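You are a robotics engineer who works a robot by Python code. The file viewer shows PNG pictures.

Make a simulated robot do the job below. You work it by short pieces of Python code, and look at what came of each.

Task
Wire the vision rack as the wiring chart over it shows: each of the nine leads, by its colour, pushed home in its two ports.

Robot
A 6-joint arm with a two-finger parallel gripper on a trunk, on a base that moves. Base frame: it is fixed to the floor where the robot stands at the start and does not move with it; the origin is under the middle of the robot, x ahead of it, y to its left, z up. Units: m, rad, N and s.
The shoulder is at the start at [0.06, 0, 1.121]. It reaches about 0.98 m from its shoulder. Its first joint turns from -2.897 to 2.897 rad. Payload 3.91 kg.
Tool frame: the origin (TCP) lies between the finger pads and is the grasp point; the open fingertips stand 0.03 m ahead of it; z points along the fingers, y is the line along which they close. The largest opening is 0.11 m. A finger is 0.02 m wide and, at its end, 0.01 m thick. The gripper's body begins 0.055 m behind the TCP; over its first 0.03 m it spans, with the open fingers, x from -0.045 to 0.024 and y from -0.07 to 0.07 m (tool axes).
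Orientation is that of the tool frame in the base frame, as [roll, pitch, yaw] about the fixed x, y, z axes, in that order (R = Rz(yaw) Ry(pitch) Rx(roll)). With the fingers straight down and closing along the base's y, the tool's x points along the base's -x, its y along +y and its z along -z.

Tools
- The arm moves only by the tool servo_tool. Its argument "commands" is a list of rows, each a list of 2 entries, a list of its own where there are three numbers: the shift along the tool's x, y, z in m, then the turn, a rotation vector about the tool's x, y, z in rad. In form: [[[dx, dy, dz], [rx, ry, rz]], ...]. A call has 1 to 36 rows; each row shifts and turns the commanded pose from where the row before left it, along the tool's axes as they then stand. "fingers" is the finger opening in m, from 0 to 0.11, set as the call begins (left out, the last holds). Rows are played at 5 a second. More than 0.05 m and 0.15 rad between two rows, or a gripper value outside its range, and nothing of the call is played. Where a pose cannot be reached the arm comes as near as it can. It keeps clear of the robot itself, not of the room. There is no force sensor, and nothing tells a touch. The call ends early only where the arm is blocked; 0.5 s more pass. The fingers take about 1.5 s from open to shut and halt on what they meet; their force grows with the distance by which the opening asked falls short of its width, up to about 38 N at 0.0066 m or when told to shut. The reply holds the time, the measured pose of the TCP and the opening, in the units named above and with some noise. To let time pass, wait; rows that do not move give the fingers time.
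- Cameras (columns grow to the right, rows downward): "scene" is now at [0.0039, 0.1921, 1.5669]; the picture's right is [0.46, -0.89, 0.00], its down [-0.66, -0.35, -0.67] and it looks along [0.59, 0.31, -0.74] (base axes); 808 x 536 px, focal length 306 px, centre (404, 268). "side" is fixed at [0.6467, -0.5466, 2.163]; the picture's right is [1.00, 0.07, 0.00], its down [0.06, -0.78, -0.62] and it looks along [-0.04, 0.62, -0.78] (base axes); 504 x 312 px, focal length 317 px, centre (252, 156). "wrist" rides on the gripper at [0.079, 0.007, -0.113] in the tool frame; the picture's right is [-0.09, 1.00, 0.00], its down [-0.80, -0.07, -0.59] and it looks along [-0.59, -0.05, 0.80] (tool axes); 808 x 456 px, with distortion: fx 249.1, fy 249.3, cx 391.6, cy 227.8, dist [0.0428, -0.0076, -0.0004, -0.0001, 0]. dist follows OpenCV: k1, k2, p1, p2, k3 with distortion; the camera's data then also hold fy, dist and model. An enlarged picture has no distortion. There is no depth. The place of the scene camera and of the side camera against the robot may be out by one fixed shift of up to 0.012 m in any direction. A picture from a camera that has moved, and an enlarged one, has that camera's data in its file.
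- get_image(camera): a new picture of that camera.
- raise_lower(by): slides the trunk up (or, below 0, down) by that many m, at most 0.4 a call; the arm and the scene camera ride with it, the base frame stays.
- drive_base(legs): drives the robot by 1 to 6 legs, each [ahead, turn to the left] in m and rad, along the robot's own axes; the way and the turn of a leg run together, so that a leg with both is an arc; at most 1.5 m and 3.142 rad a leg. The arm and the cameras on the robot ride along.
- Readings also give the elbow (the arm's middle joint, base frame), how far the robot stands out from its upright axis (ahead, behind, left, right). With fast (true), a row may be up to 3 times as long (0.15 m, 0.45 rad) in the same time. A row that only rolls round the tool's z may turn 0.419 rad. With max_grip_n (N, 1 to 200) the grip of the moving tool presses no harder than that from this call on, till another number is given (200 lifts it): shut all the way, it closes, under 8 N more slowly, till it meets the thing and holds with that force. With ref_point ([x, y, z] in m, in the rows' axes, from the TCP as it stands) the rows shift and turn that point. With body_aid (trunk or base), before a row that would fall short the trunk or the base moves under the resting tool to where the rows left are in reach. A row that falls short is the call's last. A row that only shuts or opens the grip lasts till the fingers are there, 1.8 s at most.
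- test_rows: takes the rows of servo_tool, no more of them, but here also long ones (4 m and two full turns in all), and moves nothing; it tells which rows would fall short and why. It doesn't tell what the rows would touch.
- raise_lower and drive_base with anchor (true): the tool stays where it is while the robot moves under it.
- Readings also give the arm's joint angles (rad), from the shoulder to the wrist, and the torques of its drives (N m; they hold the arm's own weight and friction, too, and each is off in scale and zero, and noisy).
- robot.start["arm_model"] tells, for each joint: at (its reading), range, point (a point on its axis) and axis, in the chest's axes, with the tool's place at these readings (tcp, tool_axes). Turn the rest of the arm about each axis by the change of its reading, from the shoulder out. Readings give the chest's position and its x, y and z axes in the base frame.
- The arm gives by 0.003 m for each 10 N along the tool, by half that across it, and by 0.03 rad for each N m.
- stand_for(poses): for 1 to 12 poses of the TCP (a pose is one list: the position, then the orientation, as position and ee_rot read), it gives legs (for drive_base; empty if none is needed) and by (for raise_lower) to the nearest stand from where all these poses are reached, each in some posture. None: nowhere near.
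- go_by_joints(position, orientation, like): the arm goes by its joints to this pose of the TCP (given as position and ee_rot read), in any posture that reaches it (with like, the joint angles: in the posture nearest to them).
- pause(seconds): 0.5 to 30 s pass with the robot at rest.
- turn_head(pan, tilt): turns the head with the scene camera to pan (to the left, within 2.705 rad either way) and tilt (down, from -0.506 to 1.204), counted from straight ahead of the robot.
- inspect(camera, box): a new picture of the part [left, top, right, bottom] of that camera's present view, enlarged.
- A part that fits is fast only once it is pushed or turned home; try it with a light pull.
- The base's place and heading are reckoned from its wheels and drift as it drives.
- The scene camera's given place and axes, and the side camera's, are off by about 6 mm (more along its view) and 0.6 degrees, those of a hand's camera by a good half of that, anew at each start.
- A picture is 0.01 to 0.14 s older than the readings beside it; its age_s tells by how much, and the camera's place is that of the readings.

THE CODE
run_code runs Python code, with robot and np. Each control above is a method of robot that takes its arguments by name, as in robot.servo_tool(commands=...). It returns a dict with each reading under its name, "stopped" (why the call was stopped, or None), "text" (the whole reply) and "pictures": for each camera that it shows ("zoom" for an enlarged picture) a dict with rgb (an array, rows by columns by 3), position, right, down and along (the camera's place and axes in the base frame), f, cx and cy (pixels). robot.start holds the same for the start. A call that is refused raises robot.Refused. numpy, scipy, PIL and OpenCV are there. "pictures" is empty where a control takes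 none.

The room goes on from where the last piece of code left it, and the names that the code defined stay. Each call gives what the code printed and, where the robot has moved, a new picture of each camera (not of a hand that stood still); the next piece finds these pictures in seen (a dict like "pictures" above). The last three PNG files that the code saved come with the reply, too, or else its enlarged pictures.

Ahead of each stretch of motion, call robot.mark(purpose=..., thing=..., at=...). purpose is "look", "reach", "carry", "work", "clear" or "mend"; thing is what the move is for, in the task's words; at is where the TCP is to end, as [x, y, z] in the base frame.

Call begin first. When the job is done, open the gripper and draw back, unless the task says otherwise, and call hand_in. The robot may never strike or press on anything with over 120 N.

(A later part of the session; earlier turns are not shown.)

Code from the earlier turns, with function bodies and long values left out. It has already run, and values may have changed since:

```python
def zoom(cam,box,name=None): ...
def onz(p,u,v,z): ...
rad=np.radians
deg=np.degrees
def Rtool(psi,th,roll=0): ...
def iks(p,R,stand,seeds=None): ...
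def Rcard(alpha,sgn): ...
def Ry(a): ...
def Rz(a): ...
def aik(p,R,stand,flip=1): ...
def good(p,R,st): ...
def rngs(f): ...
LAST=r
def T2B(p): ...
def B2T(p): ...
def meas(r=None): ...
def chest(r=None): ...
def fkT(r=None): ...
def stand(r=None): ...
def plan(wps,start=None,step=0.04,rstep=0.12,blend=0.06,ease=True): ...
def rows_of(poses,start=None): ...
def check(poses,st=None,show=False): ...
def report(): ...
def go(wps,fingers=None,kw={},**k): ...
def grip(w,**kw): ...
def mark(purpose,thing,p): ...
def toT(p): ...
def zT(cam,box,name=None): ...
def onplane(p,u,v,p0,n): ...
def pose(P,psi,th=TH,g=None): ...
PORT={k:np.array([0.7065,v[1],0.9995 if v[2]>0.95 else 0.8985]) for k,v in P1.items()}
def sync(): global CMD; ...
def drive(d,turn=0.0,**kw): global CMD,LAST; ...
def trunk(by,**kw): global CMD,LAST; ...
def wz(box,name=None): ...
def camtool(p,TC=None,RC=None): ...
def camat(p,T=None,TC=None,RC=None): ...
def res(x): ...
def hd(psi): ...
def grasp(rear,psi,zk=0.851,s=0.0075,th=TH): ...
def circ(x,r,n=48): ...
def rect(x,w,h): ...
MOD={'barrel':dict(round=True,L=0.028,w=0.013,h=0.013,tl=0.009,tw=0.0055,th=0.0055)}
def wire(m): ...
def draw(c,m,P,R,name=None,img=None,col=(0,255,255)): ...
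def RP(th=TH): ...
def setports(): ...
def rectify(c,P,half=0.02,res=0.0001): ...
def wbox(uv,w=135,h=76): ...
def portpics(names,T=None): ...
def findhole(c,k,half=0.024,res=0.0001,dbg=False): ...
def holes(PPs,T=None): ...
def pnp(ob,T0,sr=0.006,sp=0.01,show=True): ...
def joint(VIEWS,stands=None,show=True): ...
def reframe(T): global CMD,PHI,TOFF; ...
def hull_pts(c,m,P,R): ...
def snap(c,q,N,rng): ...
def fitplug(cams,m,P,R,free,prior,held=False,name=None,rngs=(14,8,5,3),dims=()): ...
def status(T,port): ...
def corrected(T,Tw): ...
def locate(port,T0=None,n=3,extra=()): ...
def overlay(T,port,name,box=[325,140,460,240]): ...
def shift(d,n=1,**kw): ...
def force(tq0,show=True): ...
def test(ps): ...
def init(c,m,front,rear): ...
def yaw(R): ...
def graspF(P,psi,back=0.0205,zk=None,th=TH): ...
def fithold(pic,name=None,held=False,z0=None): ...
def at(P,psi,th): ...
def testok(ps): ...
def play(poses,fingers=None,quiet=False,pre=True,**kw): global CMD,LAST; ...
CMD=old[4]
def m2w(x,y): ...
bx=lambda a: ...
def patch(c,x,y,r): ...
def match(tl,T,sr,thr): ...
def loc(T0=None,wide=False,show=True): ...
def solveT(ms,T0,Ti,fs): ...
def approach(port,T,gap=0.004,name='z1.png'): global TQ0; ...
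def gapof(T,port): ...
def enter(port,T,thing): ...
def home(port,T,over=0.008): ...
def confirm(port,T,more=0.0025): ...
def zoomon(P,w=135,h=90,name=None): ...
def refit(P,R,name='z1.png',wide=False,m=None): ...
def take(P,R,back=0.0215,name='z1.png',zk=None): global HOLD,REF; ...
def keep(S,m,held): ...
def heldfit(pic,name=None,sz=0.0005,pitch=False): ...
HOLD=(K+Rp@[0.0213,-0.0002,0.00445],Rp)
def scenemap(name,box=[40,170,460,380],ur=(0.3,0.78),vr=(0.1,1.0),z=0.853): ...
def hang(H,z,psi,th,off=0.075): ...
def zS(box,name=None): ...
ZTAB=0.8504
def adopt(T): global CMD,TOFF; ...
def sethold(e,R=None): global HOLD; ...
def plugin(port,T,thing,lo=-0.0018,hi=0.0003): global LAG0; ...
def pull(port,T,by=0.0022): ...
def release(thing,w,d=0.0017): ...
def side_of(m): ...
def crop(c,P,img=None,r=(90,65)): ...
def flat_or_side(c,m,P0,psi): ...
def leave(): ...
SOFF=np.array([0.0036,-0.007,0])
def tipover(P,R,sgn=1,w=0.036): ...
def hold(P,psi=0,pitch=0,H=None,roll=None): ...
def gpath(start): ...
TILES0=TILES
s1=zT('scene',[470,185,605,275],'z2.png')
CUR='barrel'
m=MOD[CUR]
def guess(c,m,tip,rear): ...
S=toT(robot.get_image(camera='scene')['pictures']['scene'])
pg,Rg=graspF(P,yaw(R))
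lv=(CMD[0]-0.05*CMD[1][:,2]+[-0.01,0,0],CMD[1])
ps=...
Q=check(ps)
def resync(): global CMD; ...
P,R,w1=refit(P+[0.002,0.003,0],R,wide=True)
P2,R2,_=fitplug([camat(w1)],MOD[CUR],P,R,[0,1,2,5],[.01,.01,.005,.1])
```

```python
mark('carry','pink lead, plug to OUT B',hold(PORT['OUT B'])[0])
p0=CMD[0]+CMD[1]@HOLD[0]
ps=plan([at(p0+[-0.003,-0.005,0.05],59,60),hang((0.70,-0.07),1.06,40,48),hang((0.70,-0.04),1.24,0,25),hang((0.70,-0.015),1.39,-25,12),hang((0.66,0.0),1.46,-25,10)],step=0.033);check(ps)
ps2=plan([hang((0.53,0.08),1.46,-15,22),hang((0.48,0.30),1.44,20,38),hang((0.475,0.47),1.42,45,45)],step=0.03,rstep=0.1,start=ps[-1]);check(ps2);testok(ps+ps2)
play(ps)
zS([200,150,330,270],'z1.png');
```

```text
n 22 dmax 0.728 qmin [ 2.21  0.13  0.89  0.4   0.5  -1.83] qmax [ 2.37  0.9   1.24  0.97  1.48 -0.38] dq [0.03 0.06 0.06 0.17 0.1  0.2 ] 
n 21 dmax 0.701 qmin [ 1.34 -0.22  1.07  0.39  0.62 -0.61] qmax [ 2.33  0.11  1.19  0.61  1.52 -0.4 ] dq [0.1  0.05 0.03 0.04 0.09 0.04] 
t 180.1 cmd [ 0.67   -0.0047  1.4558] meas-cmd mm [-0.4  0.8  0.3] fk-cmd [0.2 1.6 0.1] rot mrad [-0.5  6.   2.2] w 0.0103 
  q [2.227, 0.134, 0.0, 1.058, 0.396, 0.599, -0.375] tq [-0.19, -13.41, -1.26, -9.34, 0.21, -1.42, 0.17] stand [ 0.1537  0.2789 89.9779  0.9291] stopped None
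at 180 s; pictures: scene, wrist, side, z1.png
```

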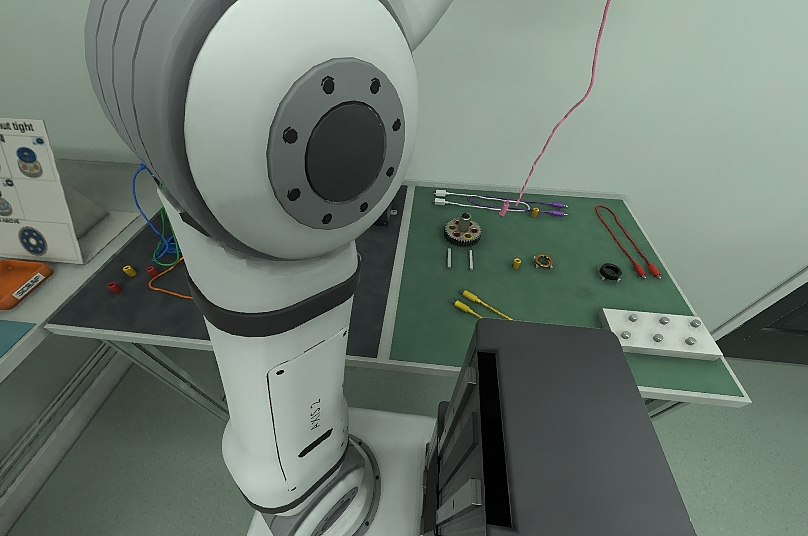

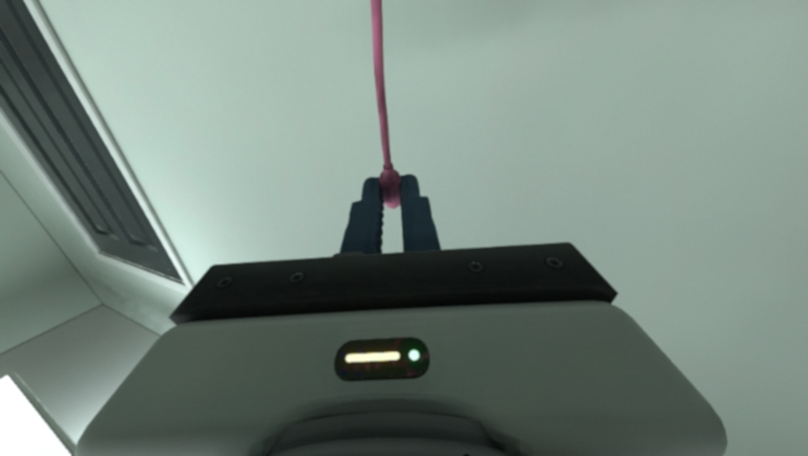

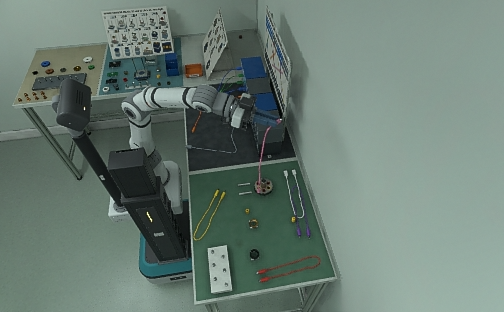

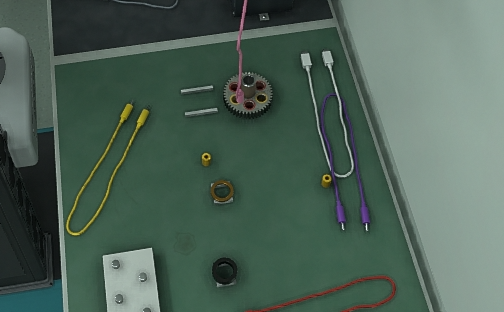

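```python
ps2=plan([hang((0.53,0.08),1.46,-15,22),hang((0.48,0.30),1.44,20,38),hang((0.475,0.47),1.405,45,45)],step=0.03,rstep=0.1);check(ps2)
play(ps2)
```

```text
n 21 dmax 0.700 qmin [ 1.34 -0.23  1.08  0.39  0.62 -0.61] qmax [ 2.33  0.11  1.19  0.61  1.47 -0.4 ] dq [0.1  0.05 0.03 0.04 0.09 0.04] 
t 188.3 cmd [0.503  0.498  1.4229] meas-cmd mm [-2.5 -0.2 -1.9] fk-cmd [-1.5  0.9 -0.9] rot mrad [-1.4  2.   5.4] w 0.0103 
  q [1.34, -0.178, 0.0, 1.157, 0.384, 1.47, -0.457] tq [0.54, -5.9, -1.43, -7.96, 0.33, -0.88, 0.14] stand [ 0.1537  0.2789 89.9779  0.9291] stopped None
at 188 s; pictures: scene, wrist, side
```

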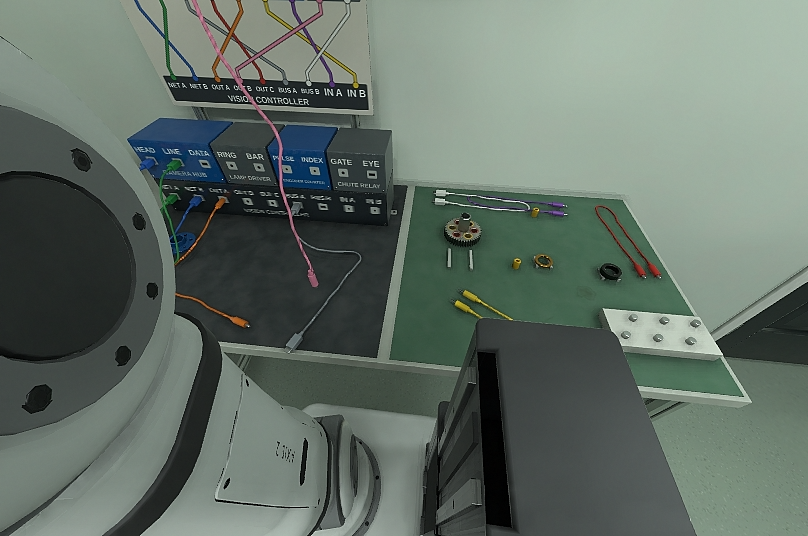

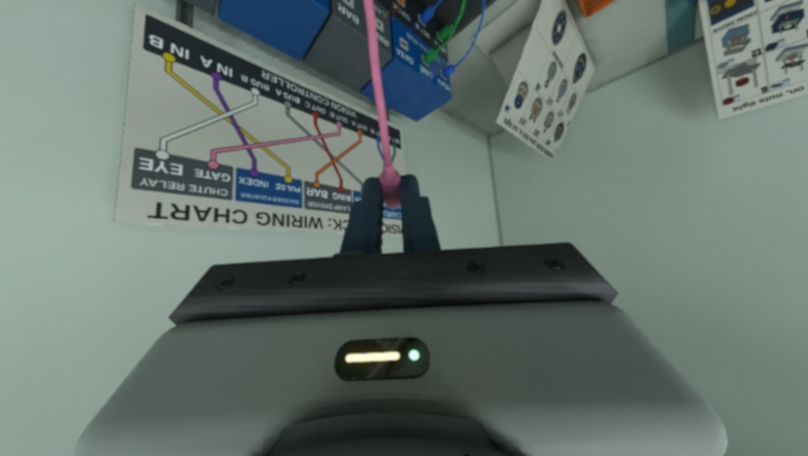

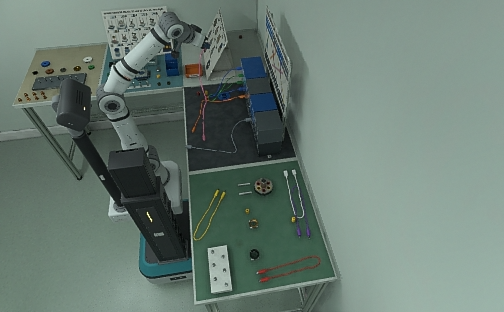

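```python
sd=zS([175,105,275,175],'z1.png');sc=zT('scene',[210,230,400,360],'z2.png')
```

```text
at 190 s; pictures: z1.png, z2.png
```

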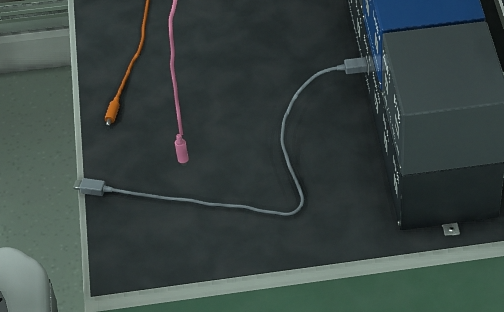

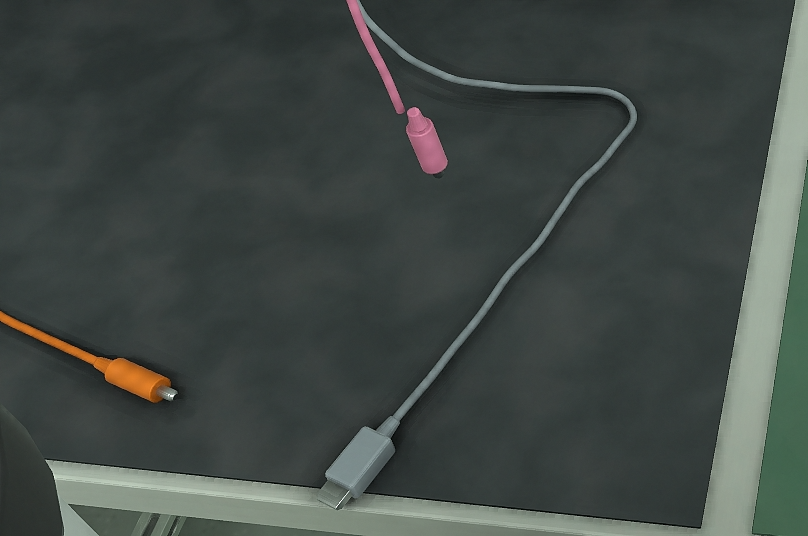

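```python
ps=plan([hang((0.485,0.51),1.35,48,50),hang((0.485,0.61),1.22,40,58),hang((0.51,0.68),1.09,18,60),hold((0.635,0.688,0.94),0),hold(PORT['OUT B']-[0.030,0,0])],step=0.03);check(ps)
play(ps)
T=loc(wide=True);status(T,'OUT B');a1=overlay(T,'OUT B','z1.png',box=[325,140,460,250])
e,H=heldfit(a1,'z2.png');heldfit(a1,sz=0.003);heldfit(a1,sz=0.003,pitch=True);
```

```text
n 22 dmax 0.683 qmin [ 0.76 -0.17  1.17 -0.58  0.65 -0.45] qmax [1.32 0.41 1.79 0.37 1.46 1.14] dq [0.06 0.05 0.06 0.06 0.05 0.13] 
t 198.3 cmd [0.6494 0.6835 0.9258] meas-cmd mm [-2.1 -1.4 -1.5] fk-cmd [-2.6 -1.1 -1.8] rot mrad [-4.  -1.4 -0.9] w 0.0103 
  q [0.848, 0.412, 0.0, 1.763, -0.588, 0.646, 1.14] tq [-0.33, -18.94, -1.04, -8.47, -0.56, -0.51, 0.25] stand [ 0.1535  0.279  89.9723  0.9291] stopped None
loc n 110 inl 105 med 0.06 mm T-CMD mm [-2.16 -0.56 -1.16] mrad [-2.   2.4 -4.1]
OUT B tip-port mm [-23.22  -0.76  -1.24] face gap 32.22 roll,pitch,yaw deg [-0.11  0.14 -0.23]
fit [ 0.03 -0.09  0.55] inl 47/47
held fit [20.7748 -0.0871  5.7175] HOLD [20.74    0.      5.1715]
fit [-0.09 -0.08  0.65] inl 47/47
held fit [20.6532 -0.0775  5.8202] HOLD [20.74    0.      5.1715]
fit [  1.11  -0.14   0.09 -20.13] inl 45/47
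held fit [21.8523 -0.1422  5.2575] HOLD [20.74    0.      5.1715]
at 198 s; pictures: scene, wrist, side, z1.png, z2.png
```

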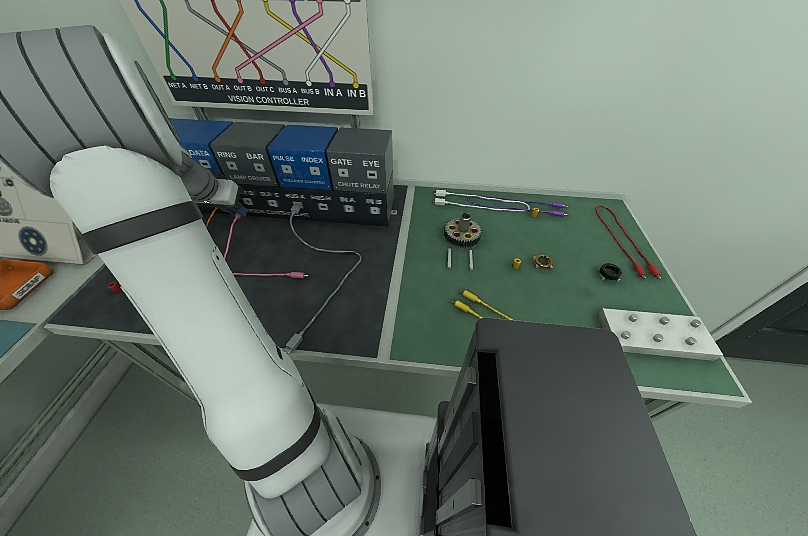

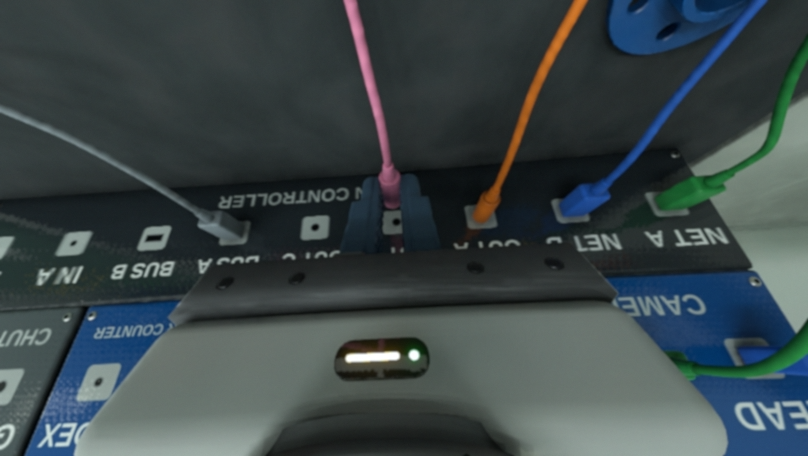

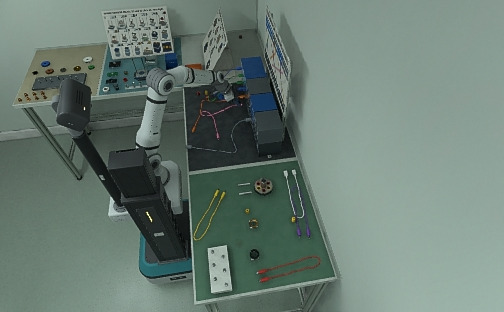

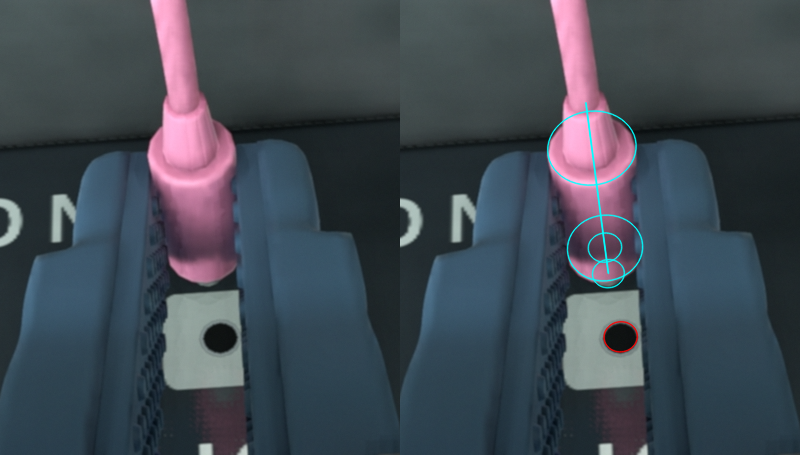

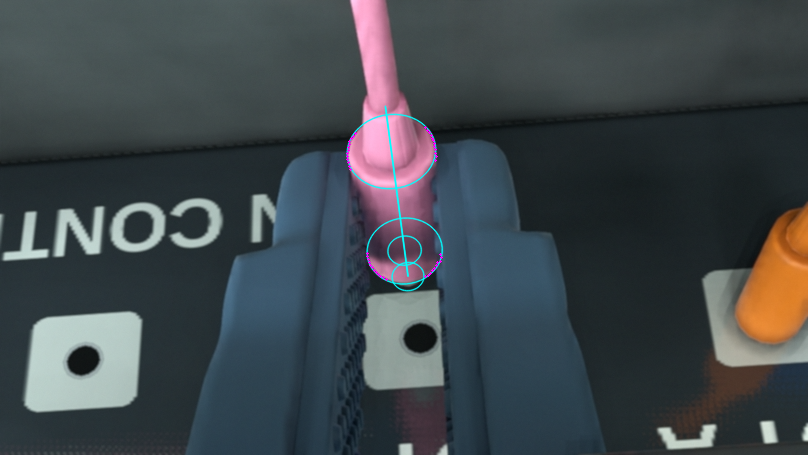

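```python
adopt(T);sethold([0.0209,-0.0001,0.00565])
T,ok=plugin('OUT B',T,'pink lead, plug into OUT B');print(ok)
if ok:
    release('pink lead, plug in OUT B',0.026)
    sd=zS([165,120,249,172],'z1.png')
```

```text
loc n 126 inl 119 med 0.05 mm T-CMD mm [ 0.35 -0.15 -0.58] mrad [-3.4  4.1  3.5]
OUT B tip-port mm [-3.73 -0.01 -0.68] face gap 12.73 roll,pitch,yaw deg [-0.14  0.17  0.31]
loc n 128 inl 124 med 0.04 mm T-CMD mm [-1.96  0.07  0.23] mrad [-6.2 10.3 -2.4]
OUT B tip-port mm [ 2.04 -0.07  0.58] face gap 6.96 roll,pitch,yaw deg [-0.16  0.35 -0.33]
force on plug N [3.6 0.7 0.7]
loc n 129 inl 125 med 0.04 mm T-CMD mm [-9.05  0.02  0.65] mrad [-8.3 24.5 -0.4]
OUT B tip-port mm [ 8.73 -0.1   0.49] face gap 0.27 roll,pitch,yaw deg [-0.29  1.17 -0.23]
force on plug N [24.7  1.  -1.5]
lag 0.009399333516001529
OUT B tip-port mm [ 8.62 -0.11  0.6 ] face gap 0.38 roll,pitch,yaw deg [-0.03 -0.07 -0.23]
force on plug N [-6.2  1.6 -1. ]
came out by 0.11 mm
True
at 202 s; pictures: scene, wrist, side, z3.png, z1.png
```

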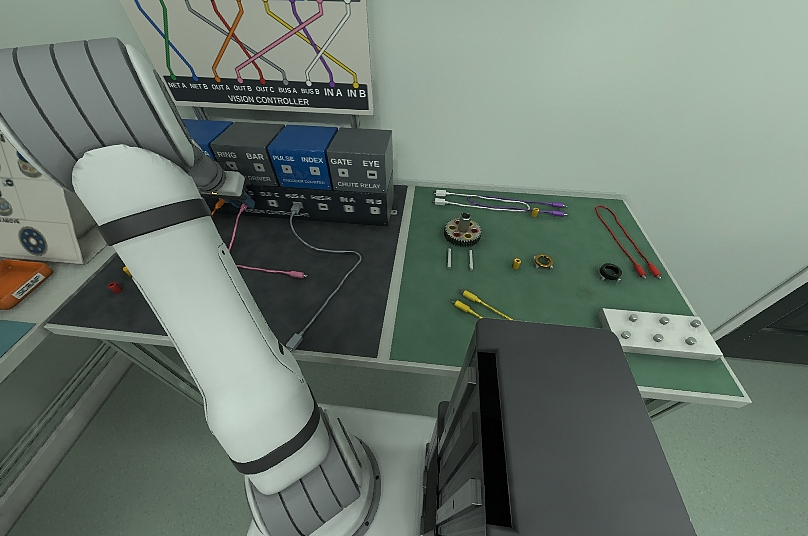

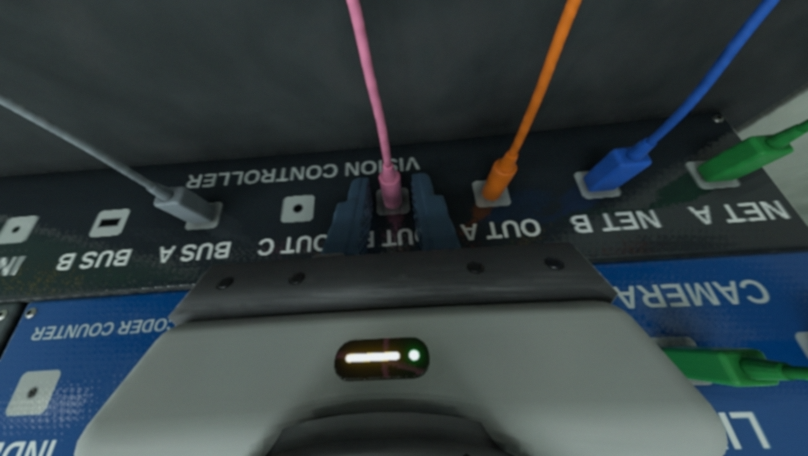

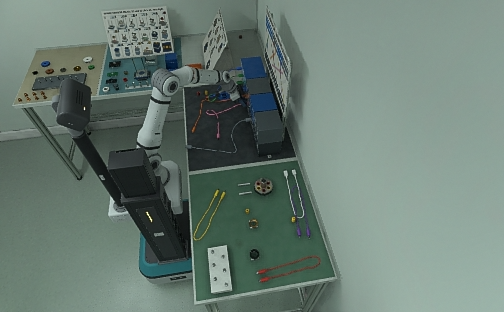

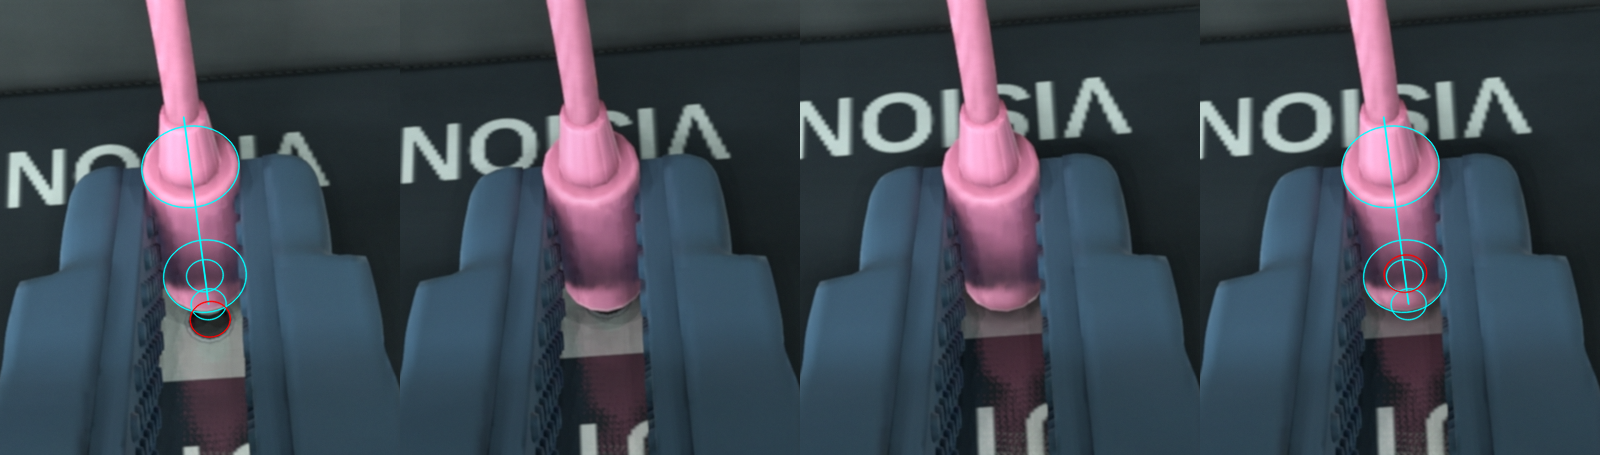

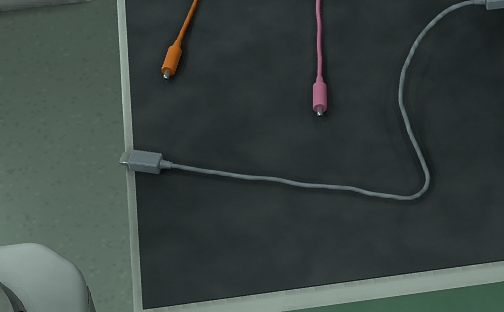

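```python
CUR='usb';m=MOD[CUR]
P,R=init(sc,m,(341,484),(380,432));P,R,_=fitplug([sc],m,P,R,[0,1,5],[.005,.005,.2],name='z1.png');print(P,yaw(R))
P=P+SOFF;pg,Rg=graspF(P,yaw(R),back=0.0215)
ps=plan([leave(),((0.53,0.58,1.02),Rtool(50,65)),((0.45,0.47,1.0),Rtool(120,62)),(pg-0.05*Rg[:,2],Rg)],blend=0.08);Q=check(ps);check(plan([(pg,Rg)],start=ps[-1]));print(testok(ps+plan([(pg,Rg)],start=ps[-1])))
```

```text
fit [ -0.56  -3.05 -48.2 ] inl 127/139
[0.3351 0.4545 0.8564] 160.41562251108542
n 27 dmax 0.568 qmin [ 0.85 -0.1   1.69 -0.54  0.6  -2.76] qmax [1.44 0.43 2.32 0.54 1.31 1.07] dq [0.04 0.07 0.07 0.12 0.06 0.24] 
n 2 dmax 0.358 qmin [ 1.36  0.03  2.38  0.27  1.14 -2.78] qmax [ 1.38  0.05  2.43  0.29  1.21 -2.77] dq [0.02 0.02 0.05 0.02 0.07 0.01] 
True
at 202 s; pictures: scene, wrist, side, z1.png
```

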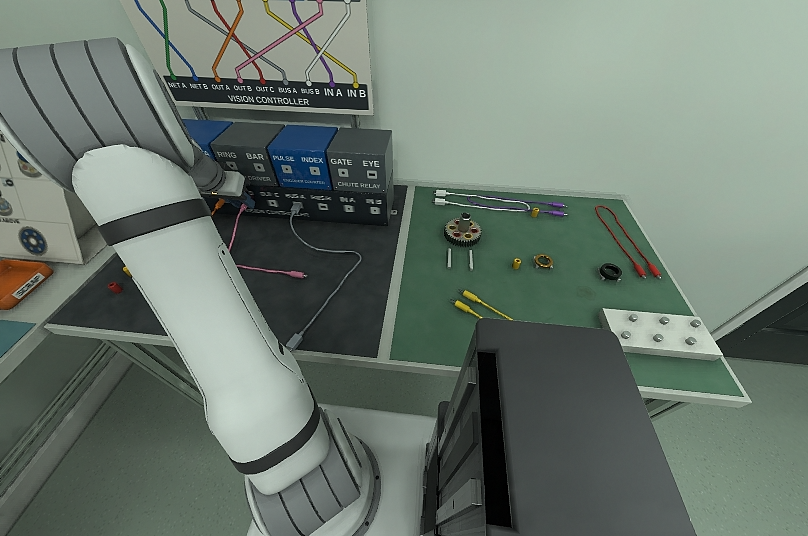

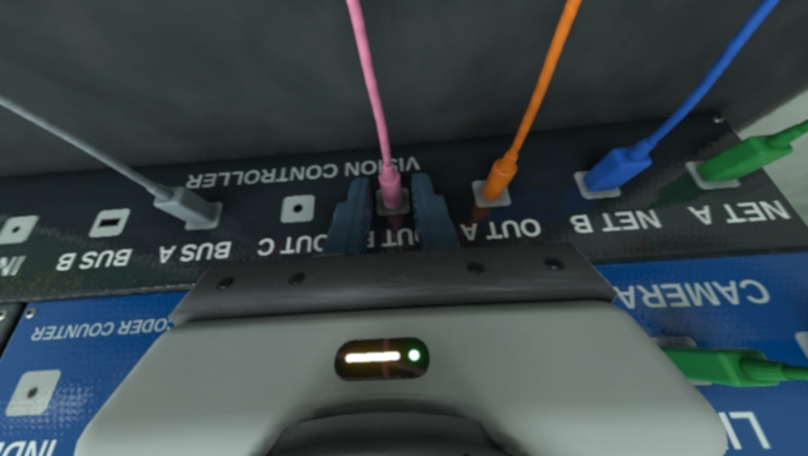

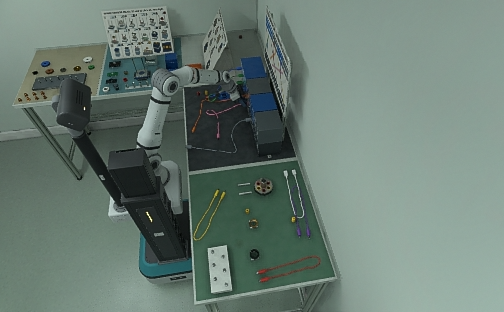

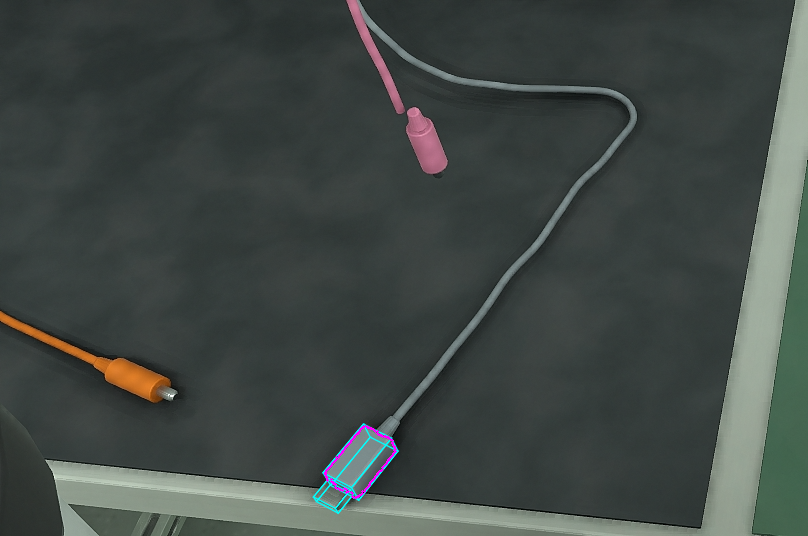

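```python
mark('reach','grey lead, second plug',pg)
play(ps,0.026)
resync();P,R,w1=refit(P,R,wide=True)
```

```text
t 208.4 cmd [0.3884 0.4297 0.9256] meas-cmd mm [1.5 0.1 0.3] fk-cmd [ 0.9 -1.2  0.6] rot mrad [-6.9  2.9  2.9] w 0.0254 
  q [1.401, 0.01, 0.0, 2.314, 0.25, 1.293, -2.758] tq [0.31, -8.15, -1.08, -7.46, 0.06, 0.22, 0.17] stand [ 0.1532  0.2788 89.9723  0.9298] stopped None
fit [-0.48 -5.27 -3.47] inl 89/90
[0.3409 0.4523 0.8564] 160.21702252657482
at 208 s; pictures: scene, wrist, side, z1.png
```

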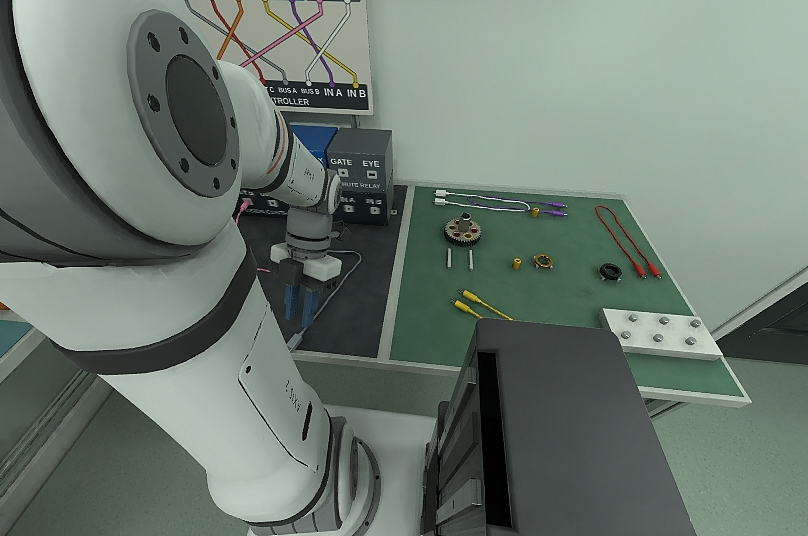

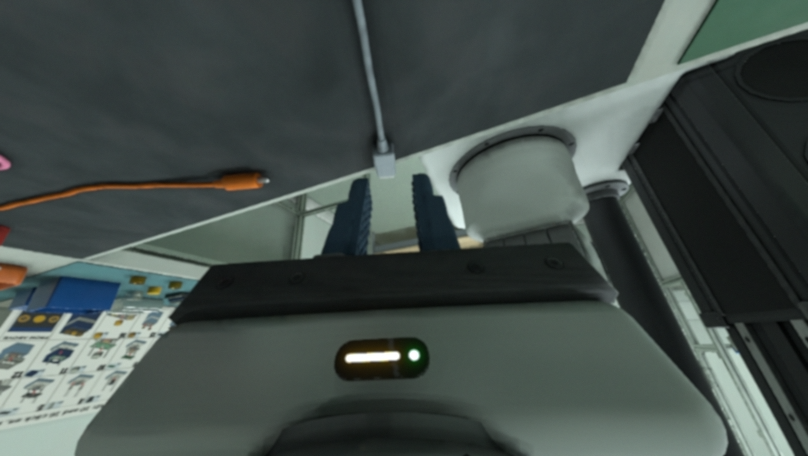

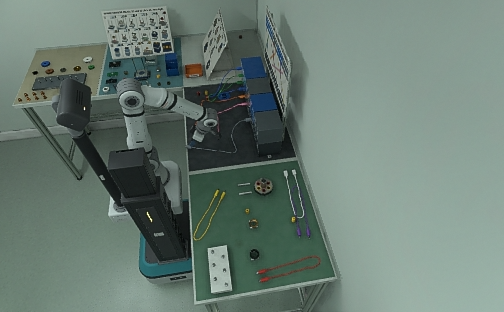

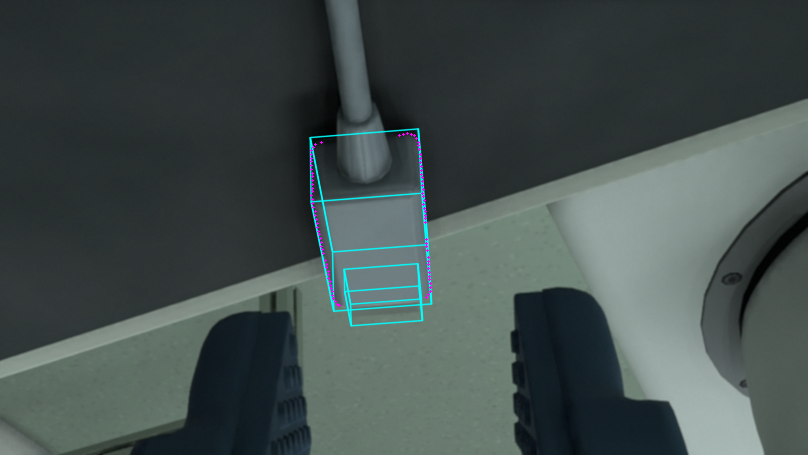

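```python
take(P,R,back=0.022)
assert 0.0135<LAST['width']<0.0165
mark('carry','grey lead, plug to DATA',hold(PORT['DATA'])[0])
p0=CMD[0]+CMD[1]@HOLD[0]
ps=plan([at(p0+[0.012,-0.004,0.05],160,60),hold((0.49,0.49,1.05),85),hold((0.61,0.60,1.08),20),hold((0.655,0.72,1.035),0),hold(PORT['DATA']-[0.031,0,0])],step=0.035,blend=0.08);check(ps)
play(ps)
T=loc(wide=True);status(T,'DATA');a1=overlay(T,'DATA','z2.png',box=[325,140,460,250])
e,H=heldfit(a1);heldfit(a1,sz=0.003);heldfit(a1,sz=0.003,pitch=True)
zS([180,70,300,170],'z3.png');
```

```text
t 210.4 cmd [0.3675 0.4427 0.8823] meas-cmd mm [ 1.6 -1.   0.8] fk-cmd [-0.9 -0.   0.4] rot mrad [-6.4  1.7  4.8] w 0.0147 
  q [1.346, 0.054, 0.0, 2.419, 0.293, 1.141, -2.761] tq [0.25, -8.66, -0.88, -6.61, -0.07, 0.27, 0.25] stand [ 0.1531  0.2788 89.9723  0.9298] stopped None
fit [ 0.42  0.88 -0.85 -1.06] inl 94/94
in hand [22.4203  0.8802  4.1451]
n 30 dmax 0.630 qmin [ 0.76 -0.19  1.44 -0.46  0.81 -2.76] qmax [1.52 0.43 2.4  0.56 1.35 1.02] dq [0.06 0.09 0.09 0.12 0.08 0.23] 
t 217.0 cmd [0.6467 0.7495 1.0268] meas-cmd mm [-0.2  0.6 -1.8] fk-cmd [-2.   1.2 -2. ] rot mrad [-3.1  1.6  8.6] w 0.0147 
  q [0.757, 0.433, 0.0, 1.442, -0.464, 0.942, 1.018] tq [0.32, -19.92, -1.05, -9.14, -0.46, -0.6, 0.19] stand [ 0.1531  0.2788 89.9723  0.9298] stopped None
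loc n 175 inl 169 med 0.05 mm T-CMD mm [-0.84  0.98 -1.8 ] mrad [-2.2  4.   4.5]
DATA tip-port mm [-21.94   1.1   -1.96] face gap 31.94 roll,pitch,yaw deg [-0.12  0.23  0.26]
fit [-0.69 -0.26 -0.07] inl 52/55
held fit [21.7271 -0.2596  4.076 ] HOLD [22.4203  0.      4.1451]
fit [-0.65 -0.27 -0.11] inl 52/55
held fit [21.7686 -0.2697  4.0368] HOLD [22.4203  0.      4.1451]
fit [ -0.63  -0.27   0.2  -15.74] inl 55/57
held fit [21.7953 -0.27    4.3498] HOLD [22.4203  0.      4.1451]
at 217 s; pictures: scene, wrist, side, z1.png, z2.png, z3.png
```

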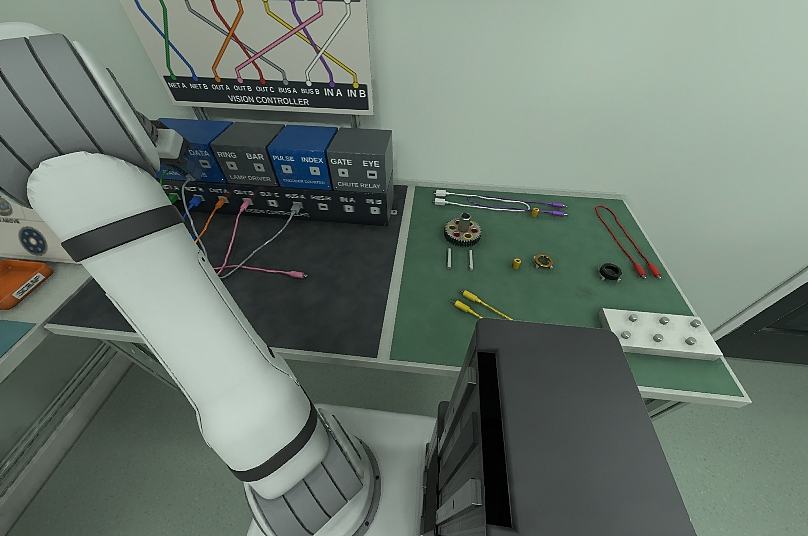

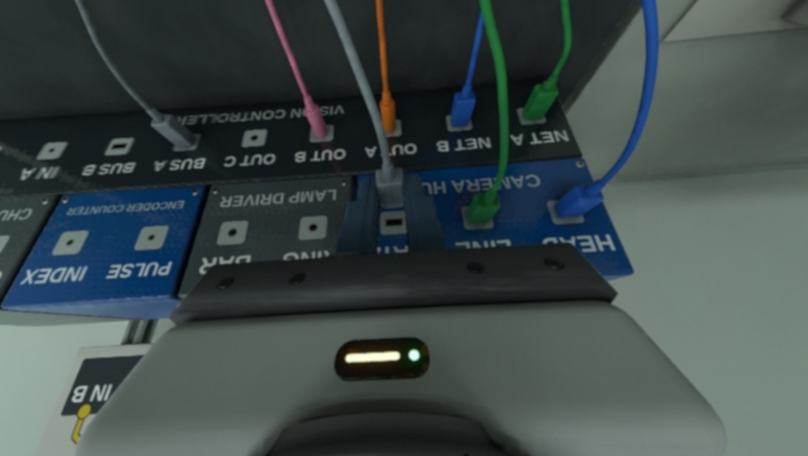

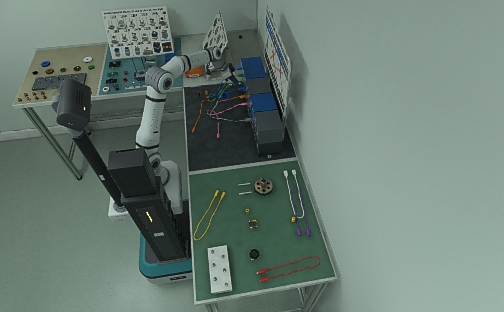

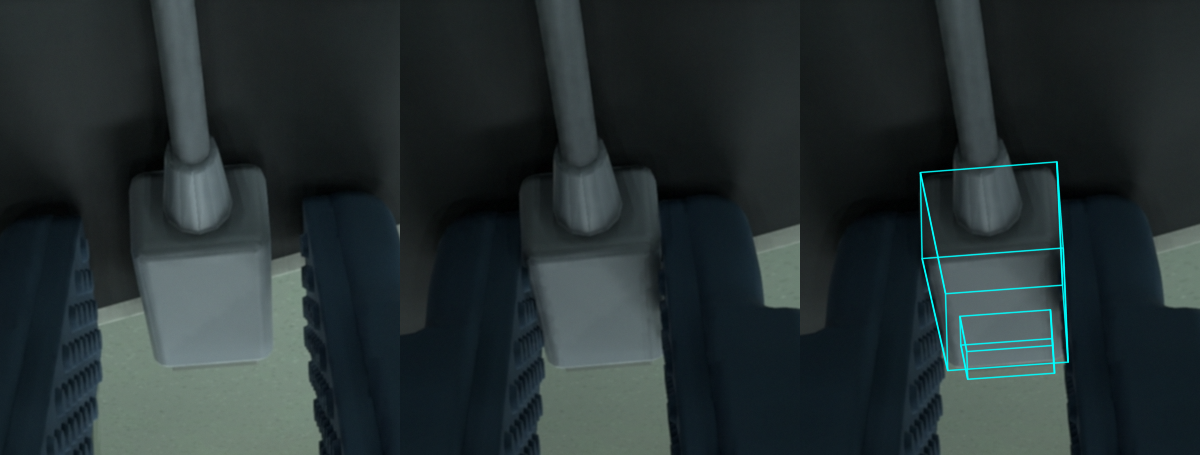

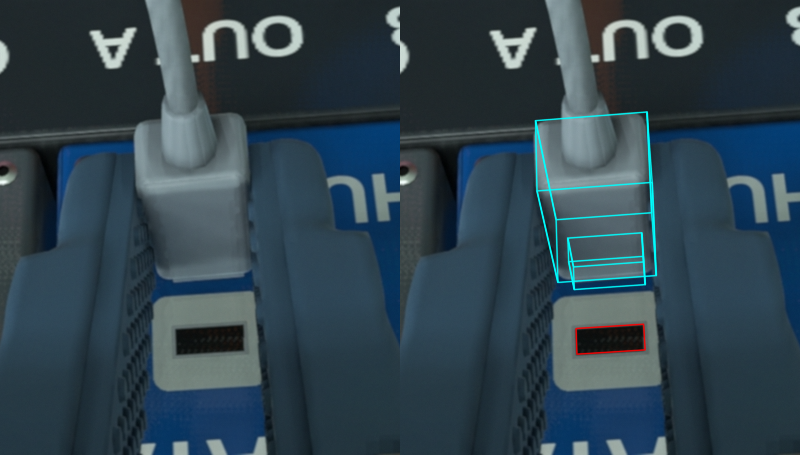

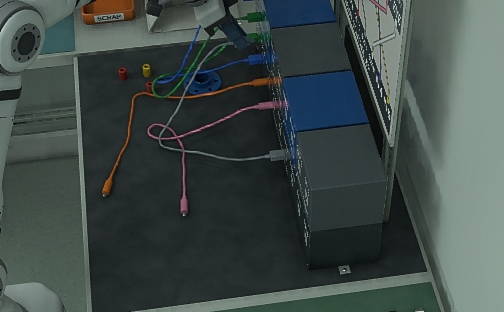

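```python
adopt(T);sethold([0.0213,-0.0002,0.0045])
T,ok=plugin('DATA',T,'grey lead, plug into DATA');print(ok)
if ok:
    release('grey lead, plug in DATA',0.023)
    s1=zT('scene',[560,200,695,290],'z1.png')
```

```text
loc n 157 inl 151 med 0.05 mm T-CMD mm [ 0.24  0.08 -0.11] mrad [-3.6  6.7 -2.4]
DATA tip-port mm [-3.88 -0.16 -0.29] face gap 13.88 roll,pitch,yaw deg [-0.15  0.27 -0.27]
loc n 136 inl 131 med 0.04 mm T-CMD mm [-0.96 -0.14 -0.35] mrad [-2.3  8.  -2.6]
DATA tip-port mm [ 3.26 -0.19 -0.29] face gap 6.74 roll,pitch,yaw deg [ 0.08  0.08 -0.01]
force on plug N [2.2 0.  2.4]
loc n 117 inl 112 med 0.04 mm T-CMD mm [-8.16  0.16  0.02] mrad [-4.2 20.5 -4.9]
DATA tip-port mm [10.76 -0.03 -0.39] face gap -0.76 roll,pitch,yaw deg [-0.04  0.79 -0.15]
force on plug N [18.7  1.8  2.7]
lag 0.008407062158340861
DATA tip-port mm [10.72 -0.02 -0.26] face gap -0.72 roll,pitch,yaw deg [ 0.12 -0.19 -0.02]
force on plug N [-3.9 -0.8  2.9]
came out by 0.04 mm
True
at 221 s; pictures: scene, wrist, side, z3.png, z1.png
```

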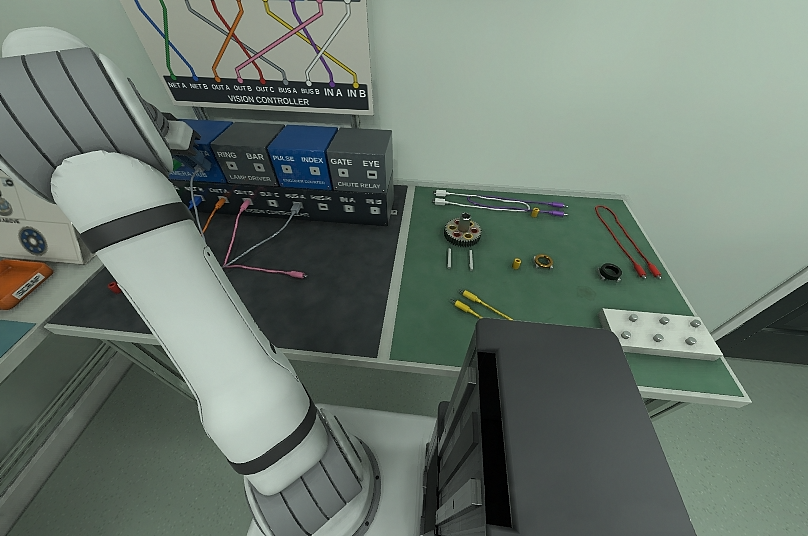

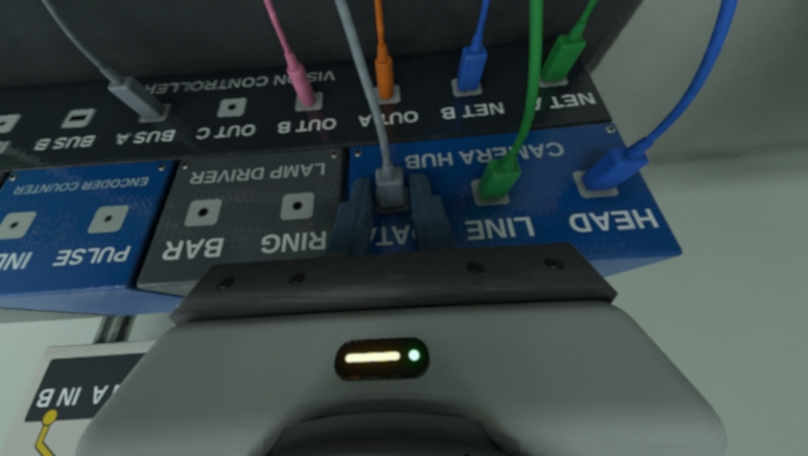

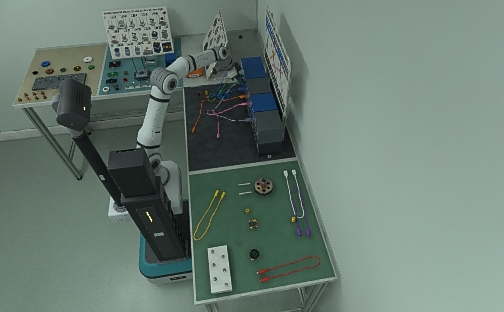

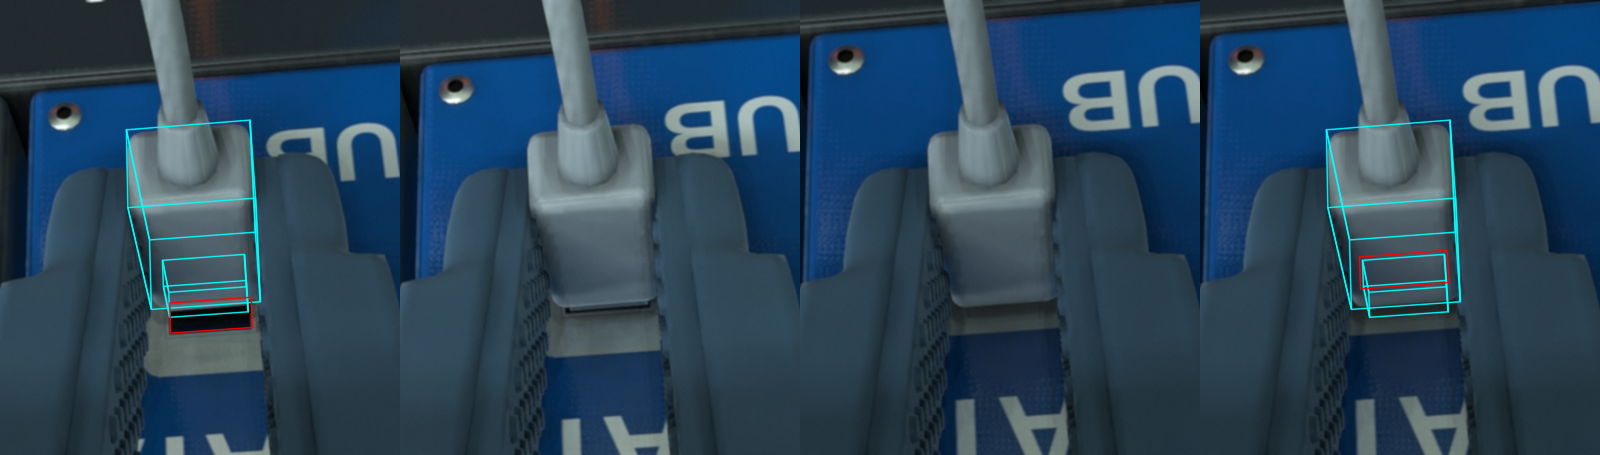

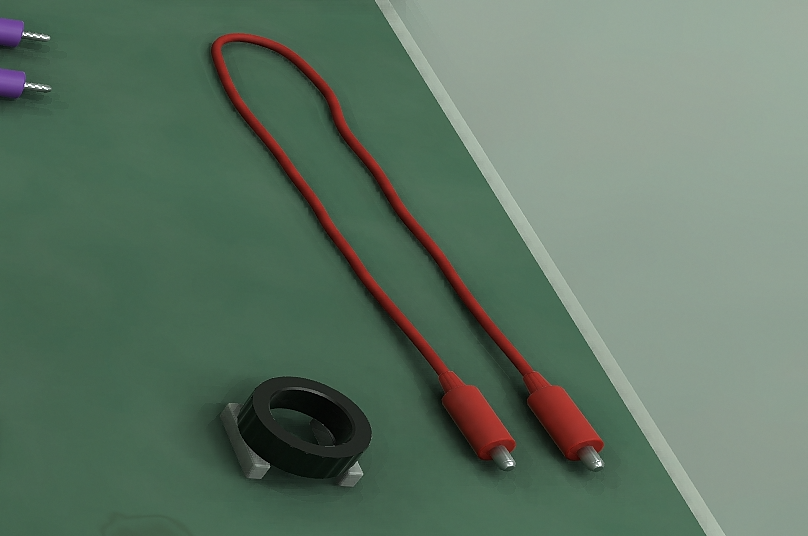

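```python
CUR='barrel';m=MOD[CUR]
P,R=guess(s1,m,(498,449),(459,393));P,R,_=fitplug([s1],m,P,R,[0,1,5],[.005,.005,.2],rngs=(20,12,8,5,3));P=P+SOFF;print(P,yaw(R))
pg,Rg=graspF(P,yaw(R));DV=np.array([0,0.168,0])
ps=plan([leave(),((0.56,0.50,1.10),Rtool(-35,70)),((0.56,0.15,1.06),Rtool(-115,70)),(pg-0.03*Rg[:,2]+[0,0,0.03]+DV,Rg)],blend=0.1);check(ps)
mark('reach','red lead, first plug',pg)
play(ps,0.023)
drive(-0.168)
resync();P,R,w1=refit(P,R,wide=True)
```

```text
fit [ 0.42 -0.5   0.12] inl 120/127
[ 0.6032 -0.2701  0.8566] -172.67051451989403
n 30 dmax 0.749 qmin [ 0.76 -0.05  0.7  -0.44  0.97  0.97] qmax [ 2.19  0.98  1.87 -0.35  1.84  2.36] dq [0.07 0.12 0.18 0.02 0.09 0.07] 
t 227.5 cmd [ 0.6447 -0.0968  0.9383] meas-cmd mm [ 3.9 -1.1  0.8] fk-cmd [ 5.6 -1.1  1.1] rot mrad [ 0.8 -2.5  4.5] w 0.0226 
  q [2.187, 1.004, 0.0, 0.658, -0.361, 1.859, 2.354] tq [-0.18, -27.69, -1.31, -9.28, -0.63, 0.13, 0.18] stand [ 0.1561  0.2776 89.9723  0.9305] stopped None
t 229.4 cmd [ 0.6436 -0.2663  0.9376] meas-cmd mm [ 6.1 -1.   0.9] fk-cmd [ 5.6 -1.1  1.7] rot mrad [-0.1 -3.5  6.8] w 0.0226 
  q [2.187, 1.002, 0.0, 0.66, -0.361, 1.857, 2.354] tq [0.15, -27.37, -1.12, -8.92, -0.53, 0.15, 0.17] stand [ 0.155   0.108  89.9848  0.9299] stopped None
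fit [  1.16  -1.32 -21.71] inl 107/107
[ 0.6019 -0.269   0.8566] -173.91448394582994
at 229 s; pictures: scene, wrist, side, z1.png
```

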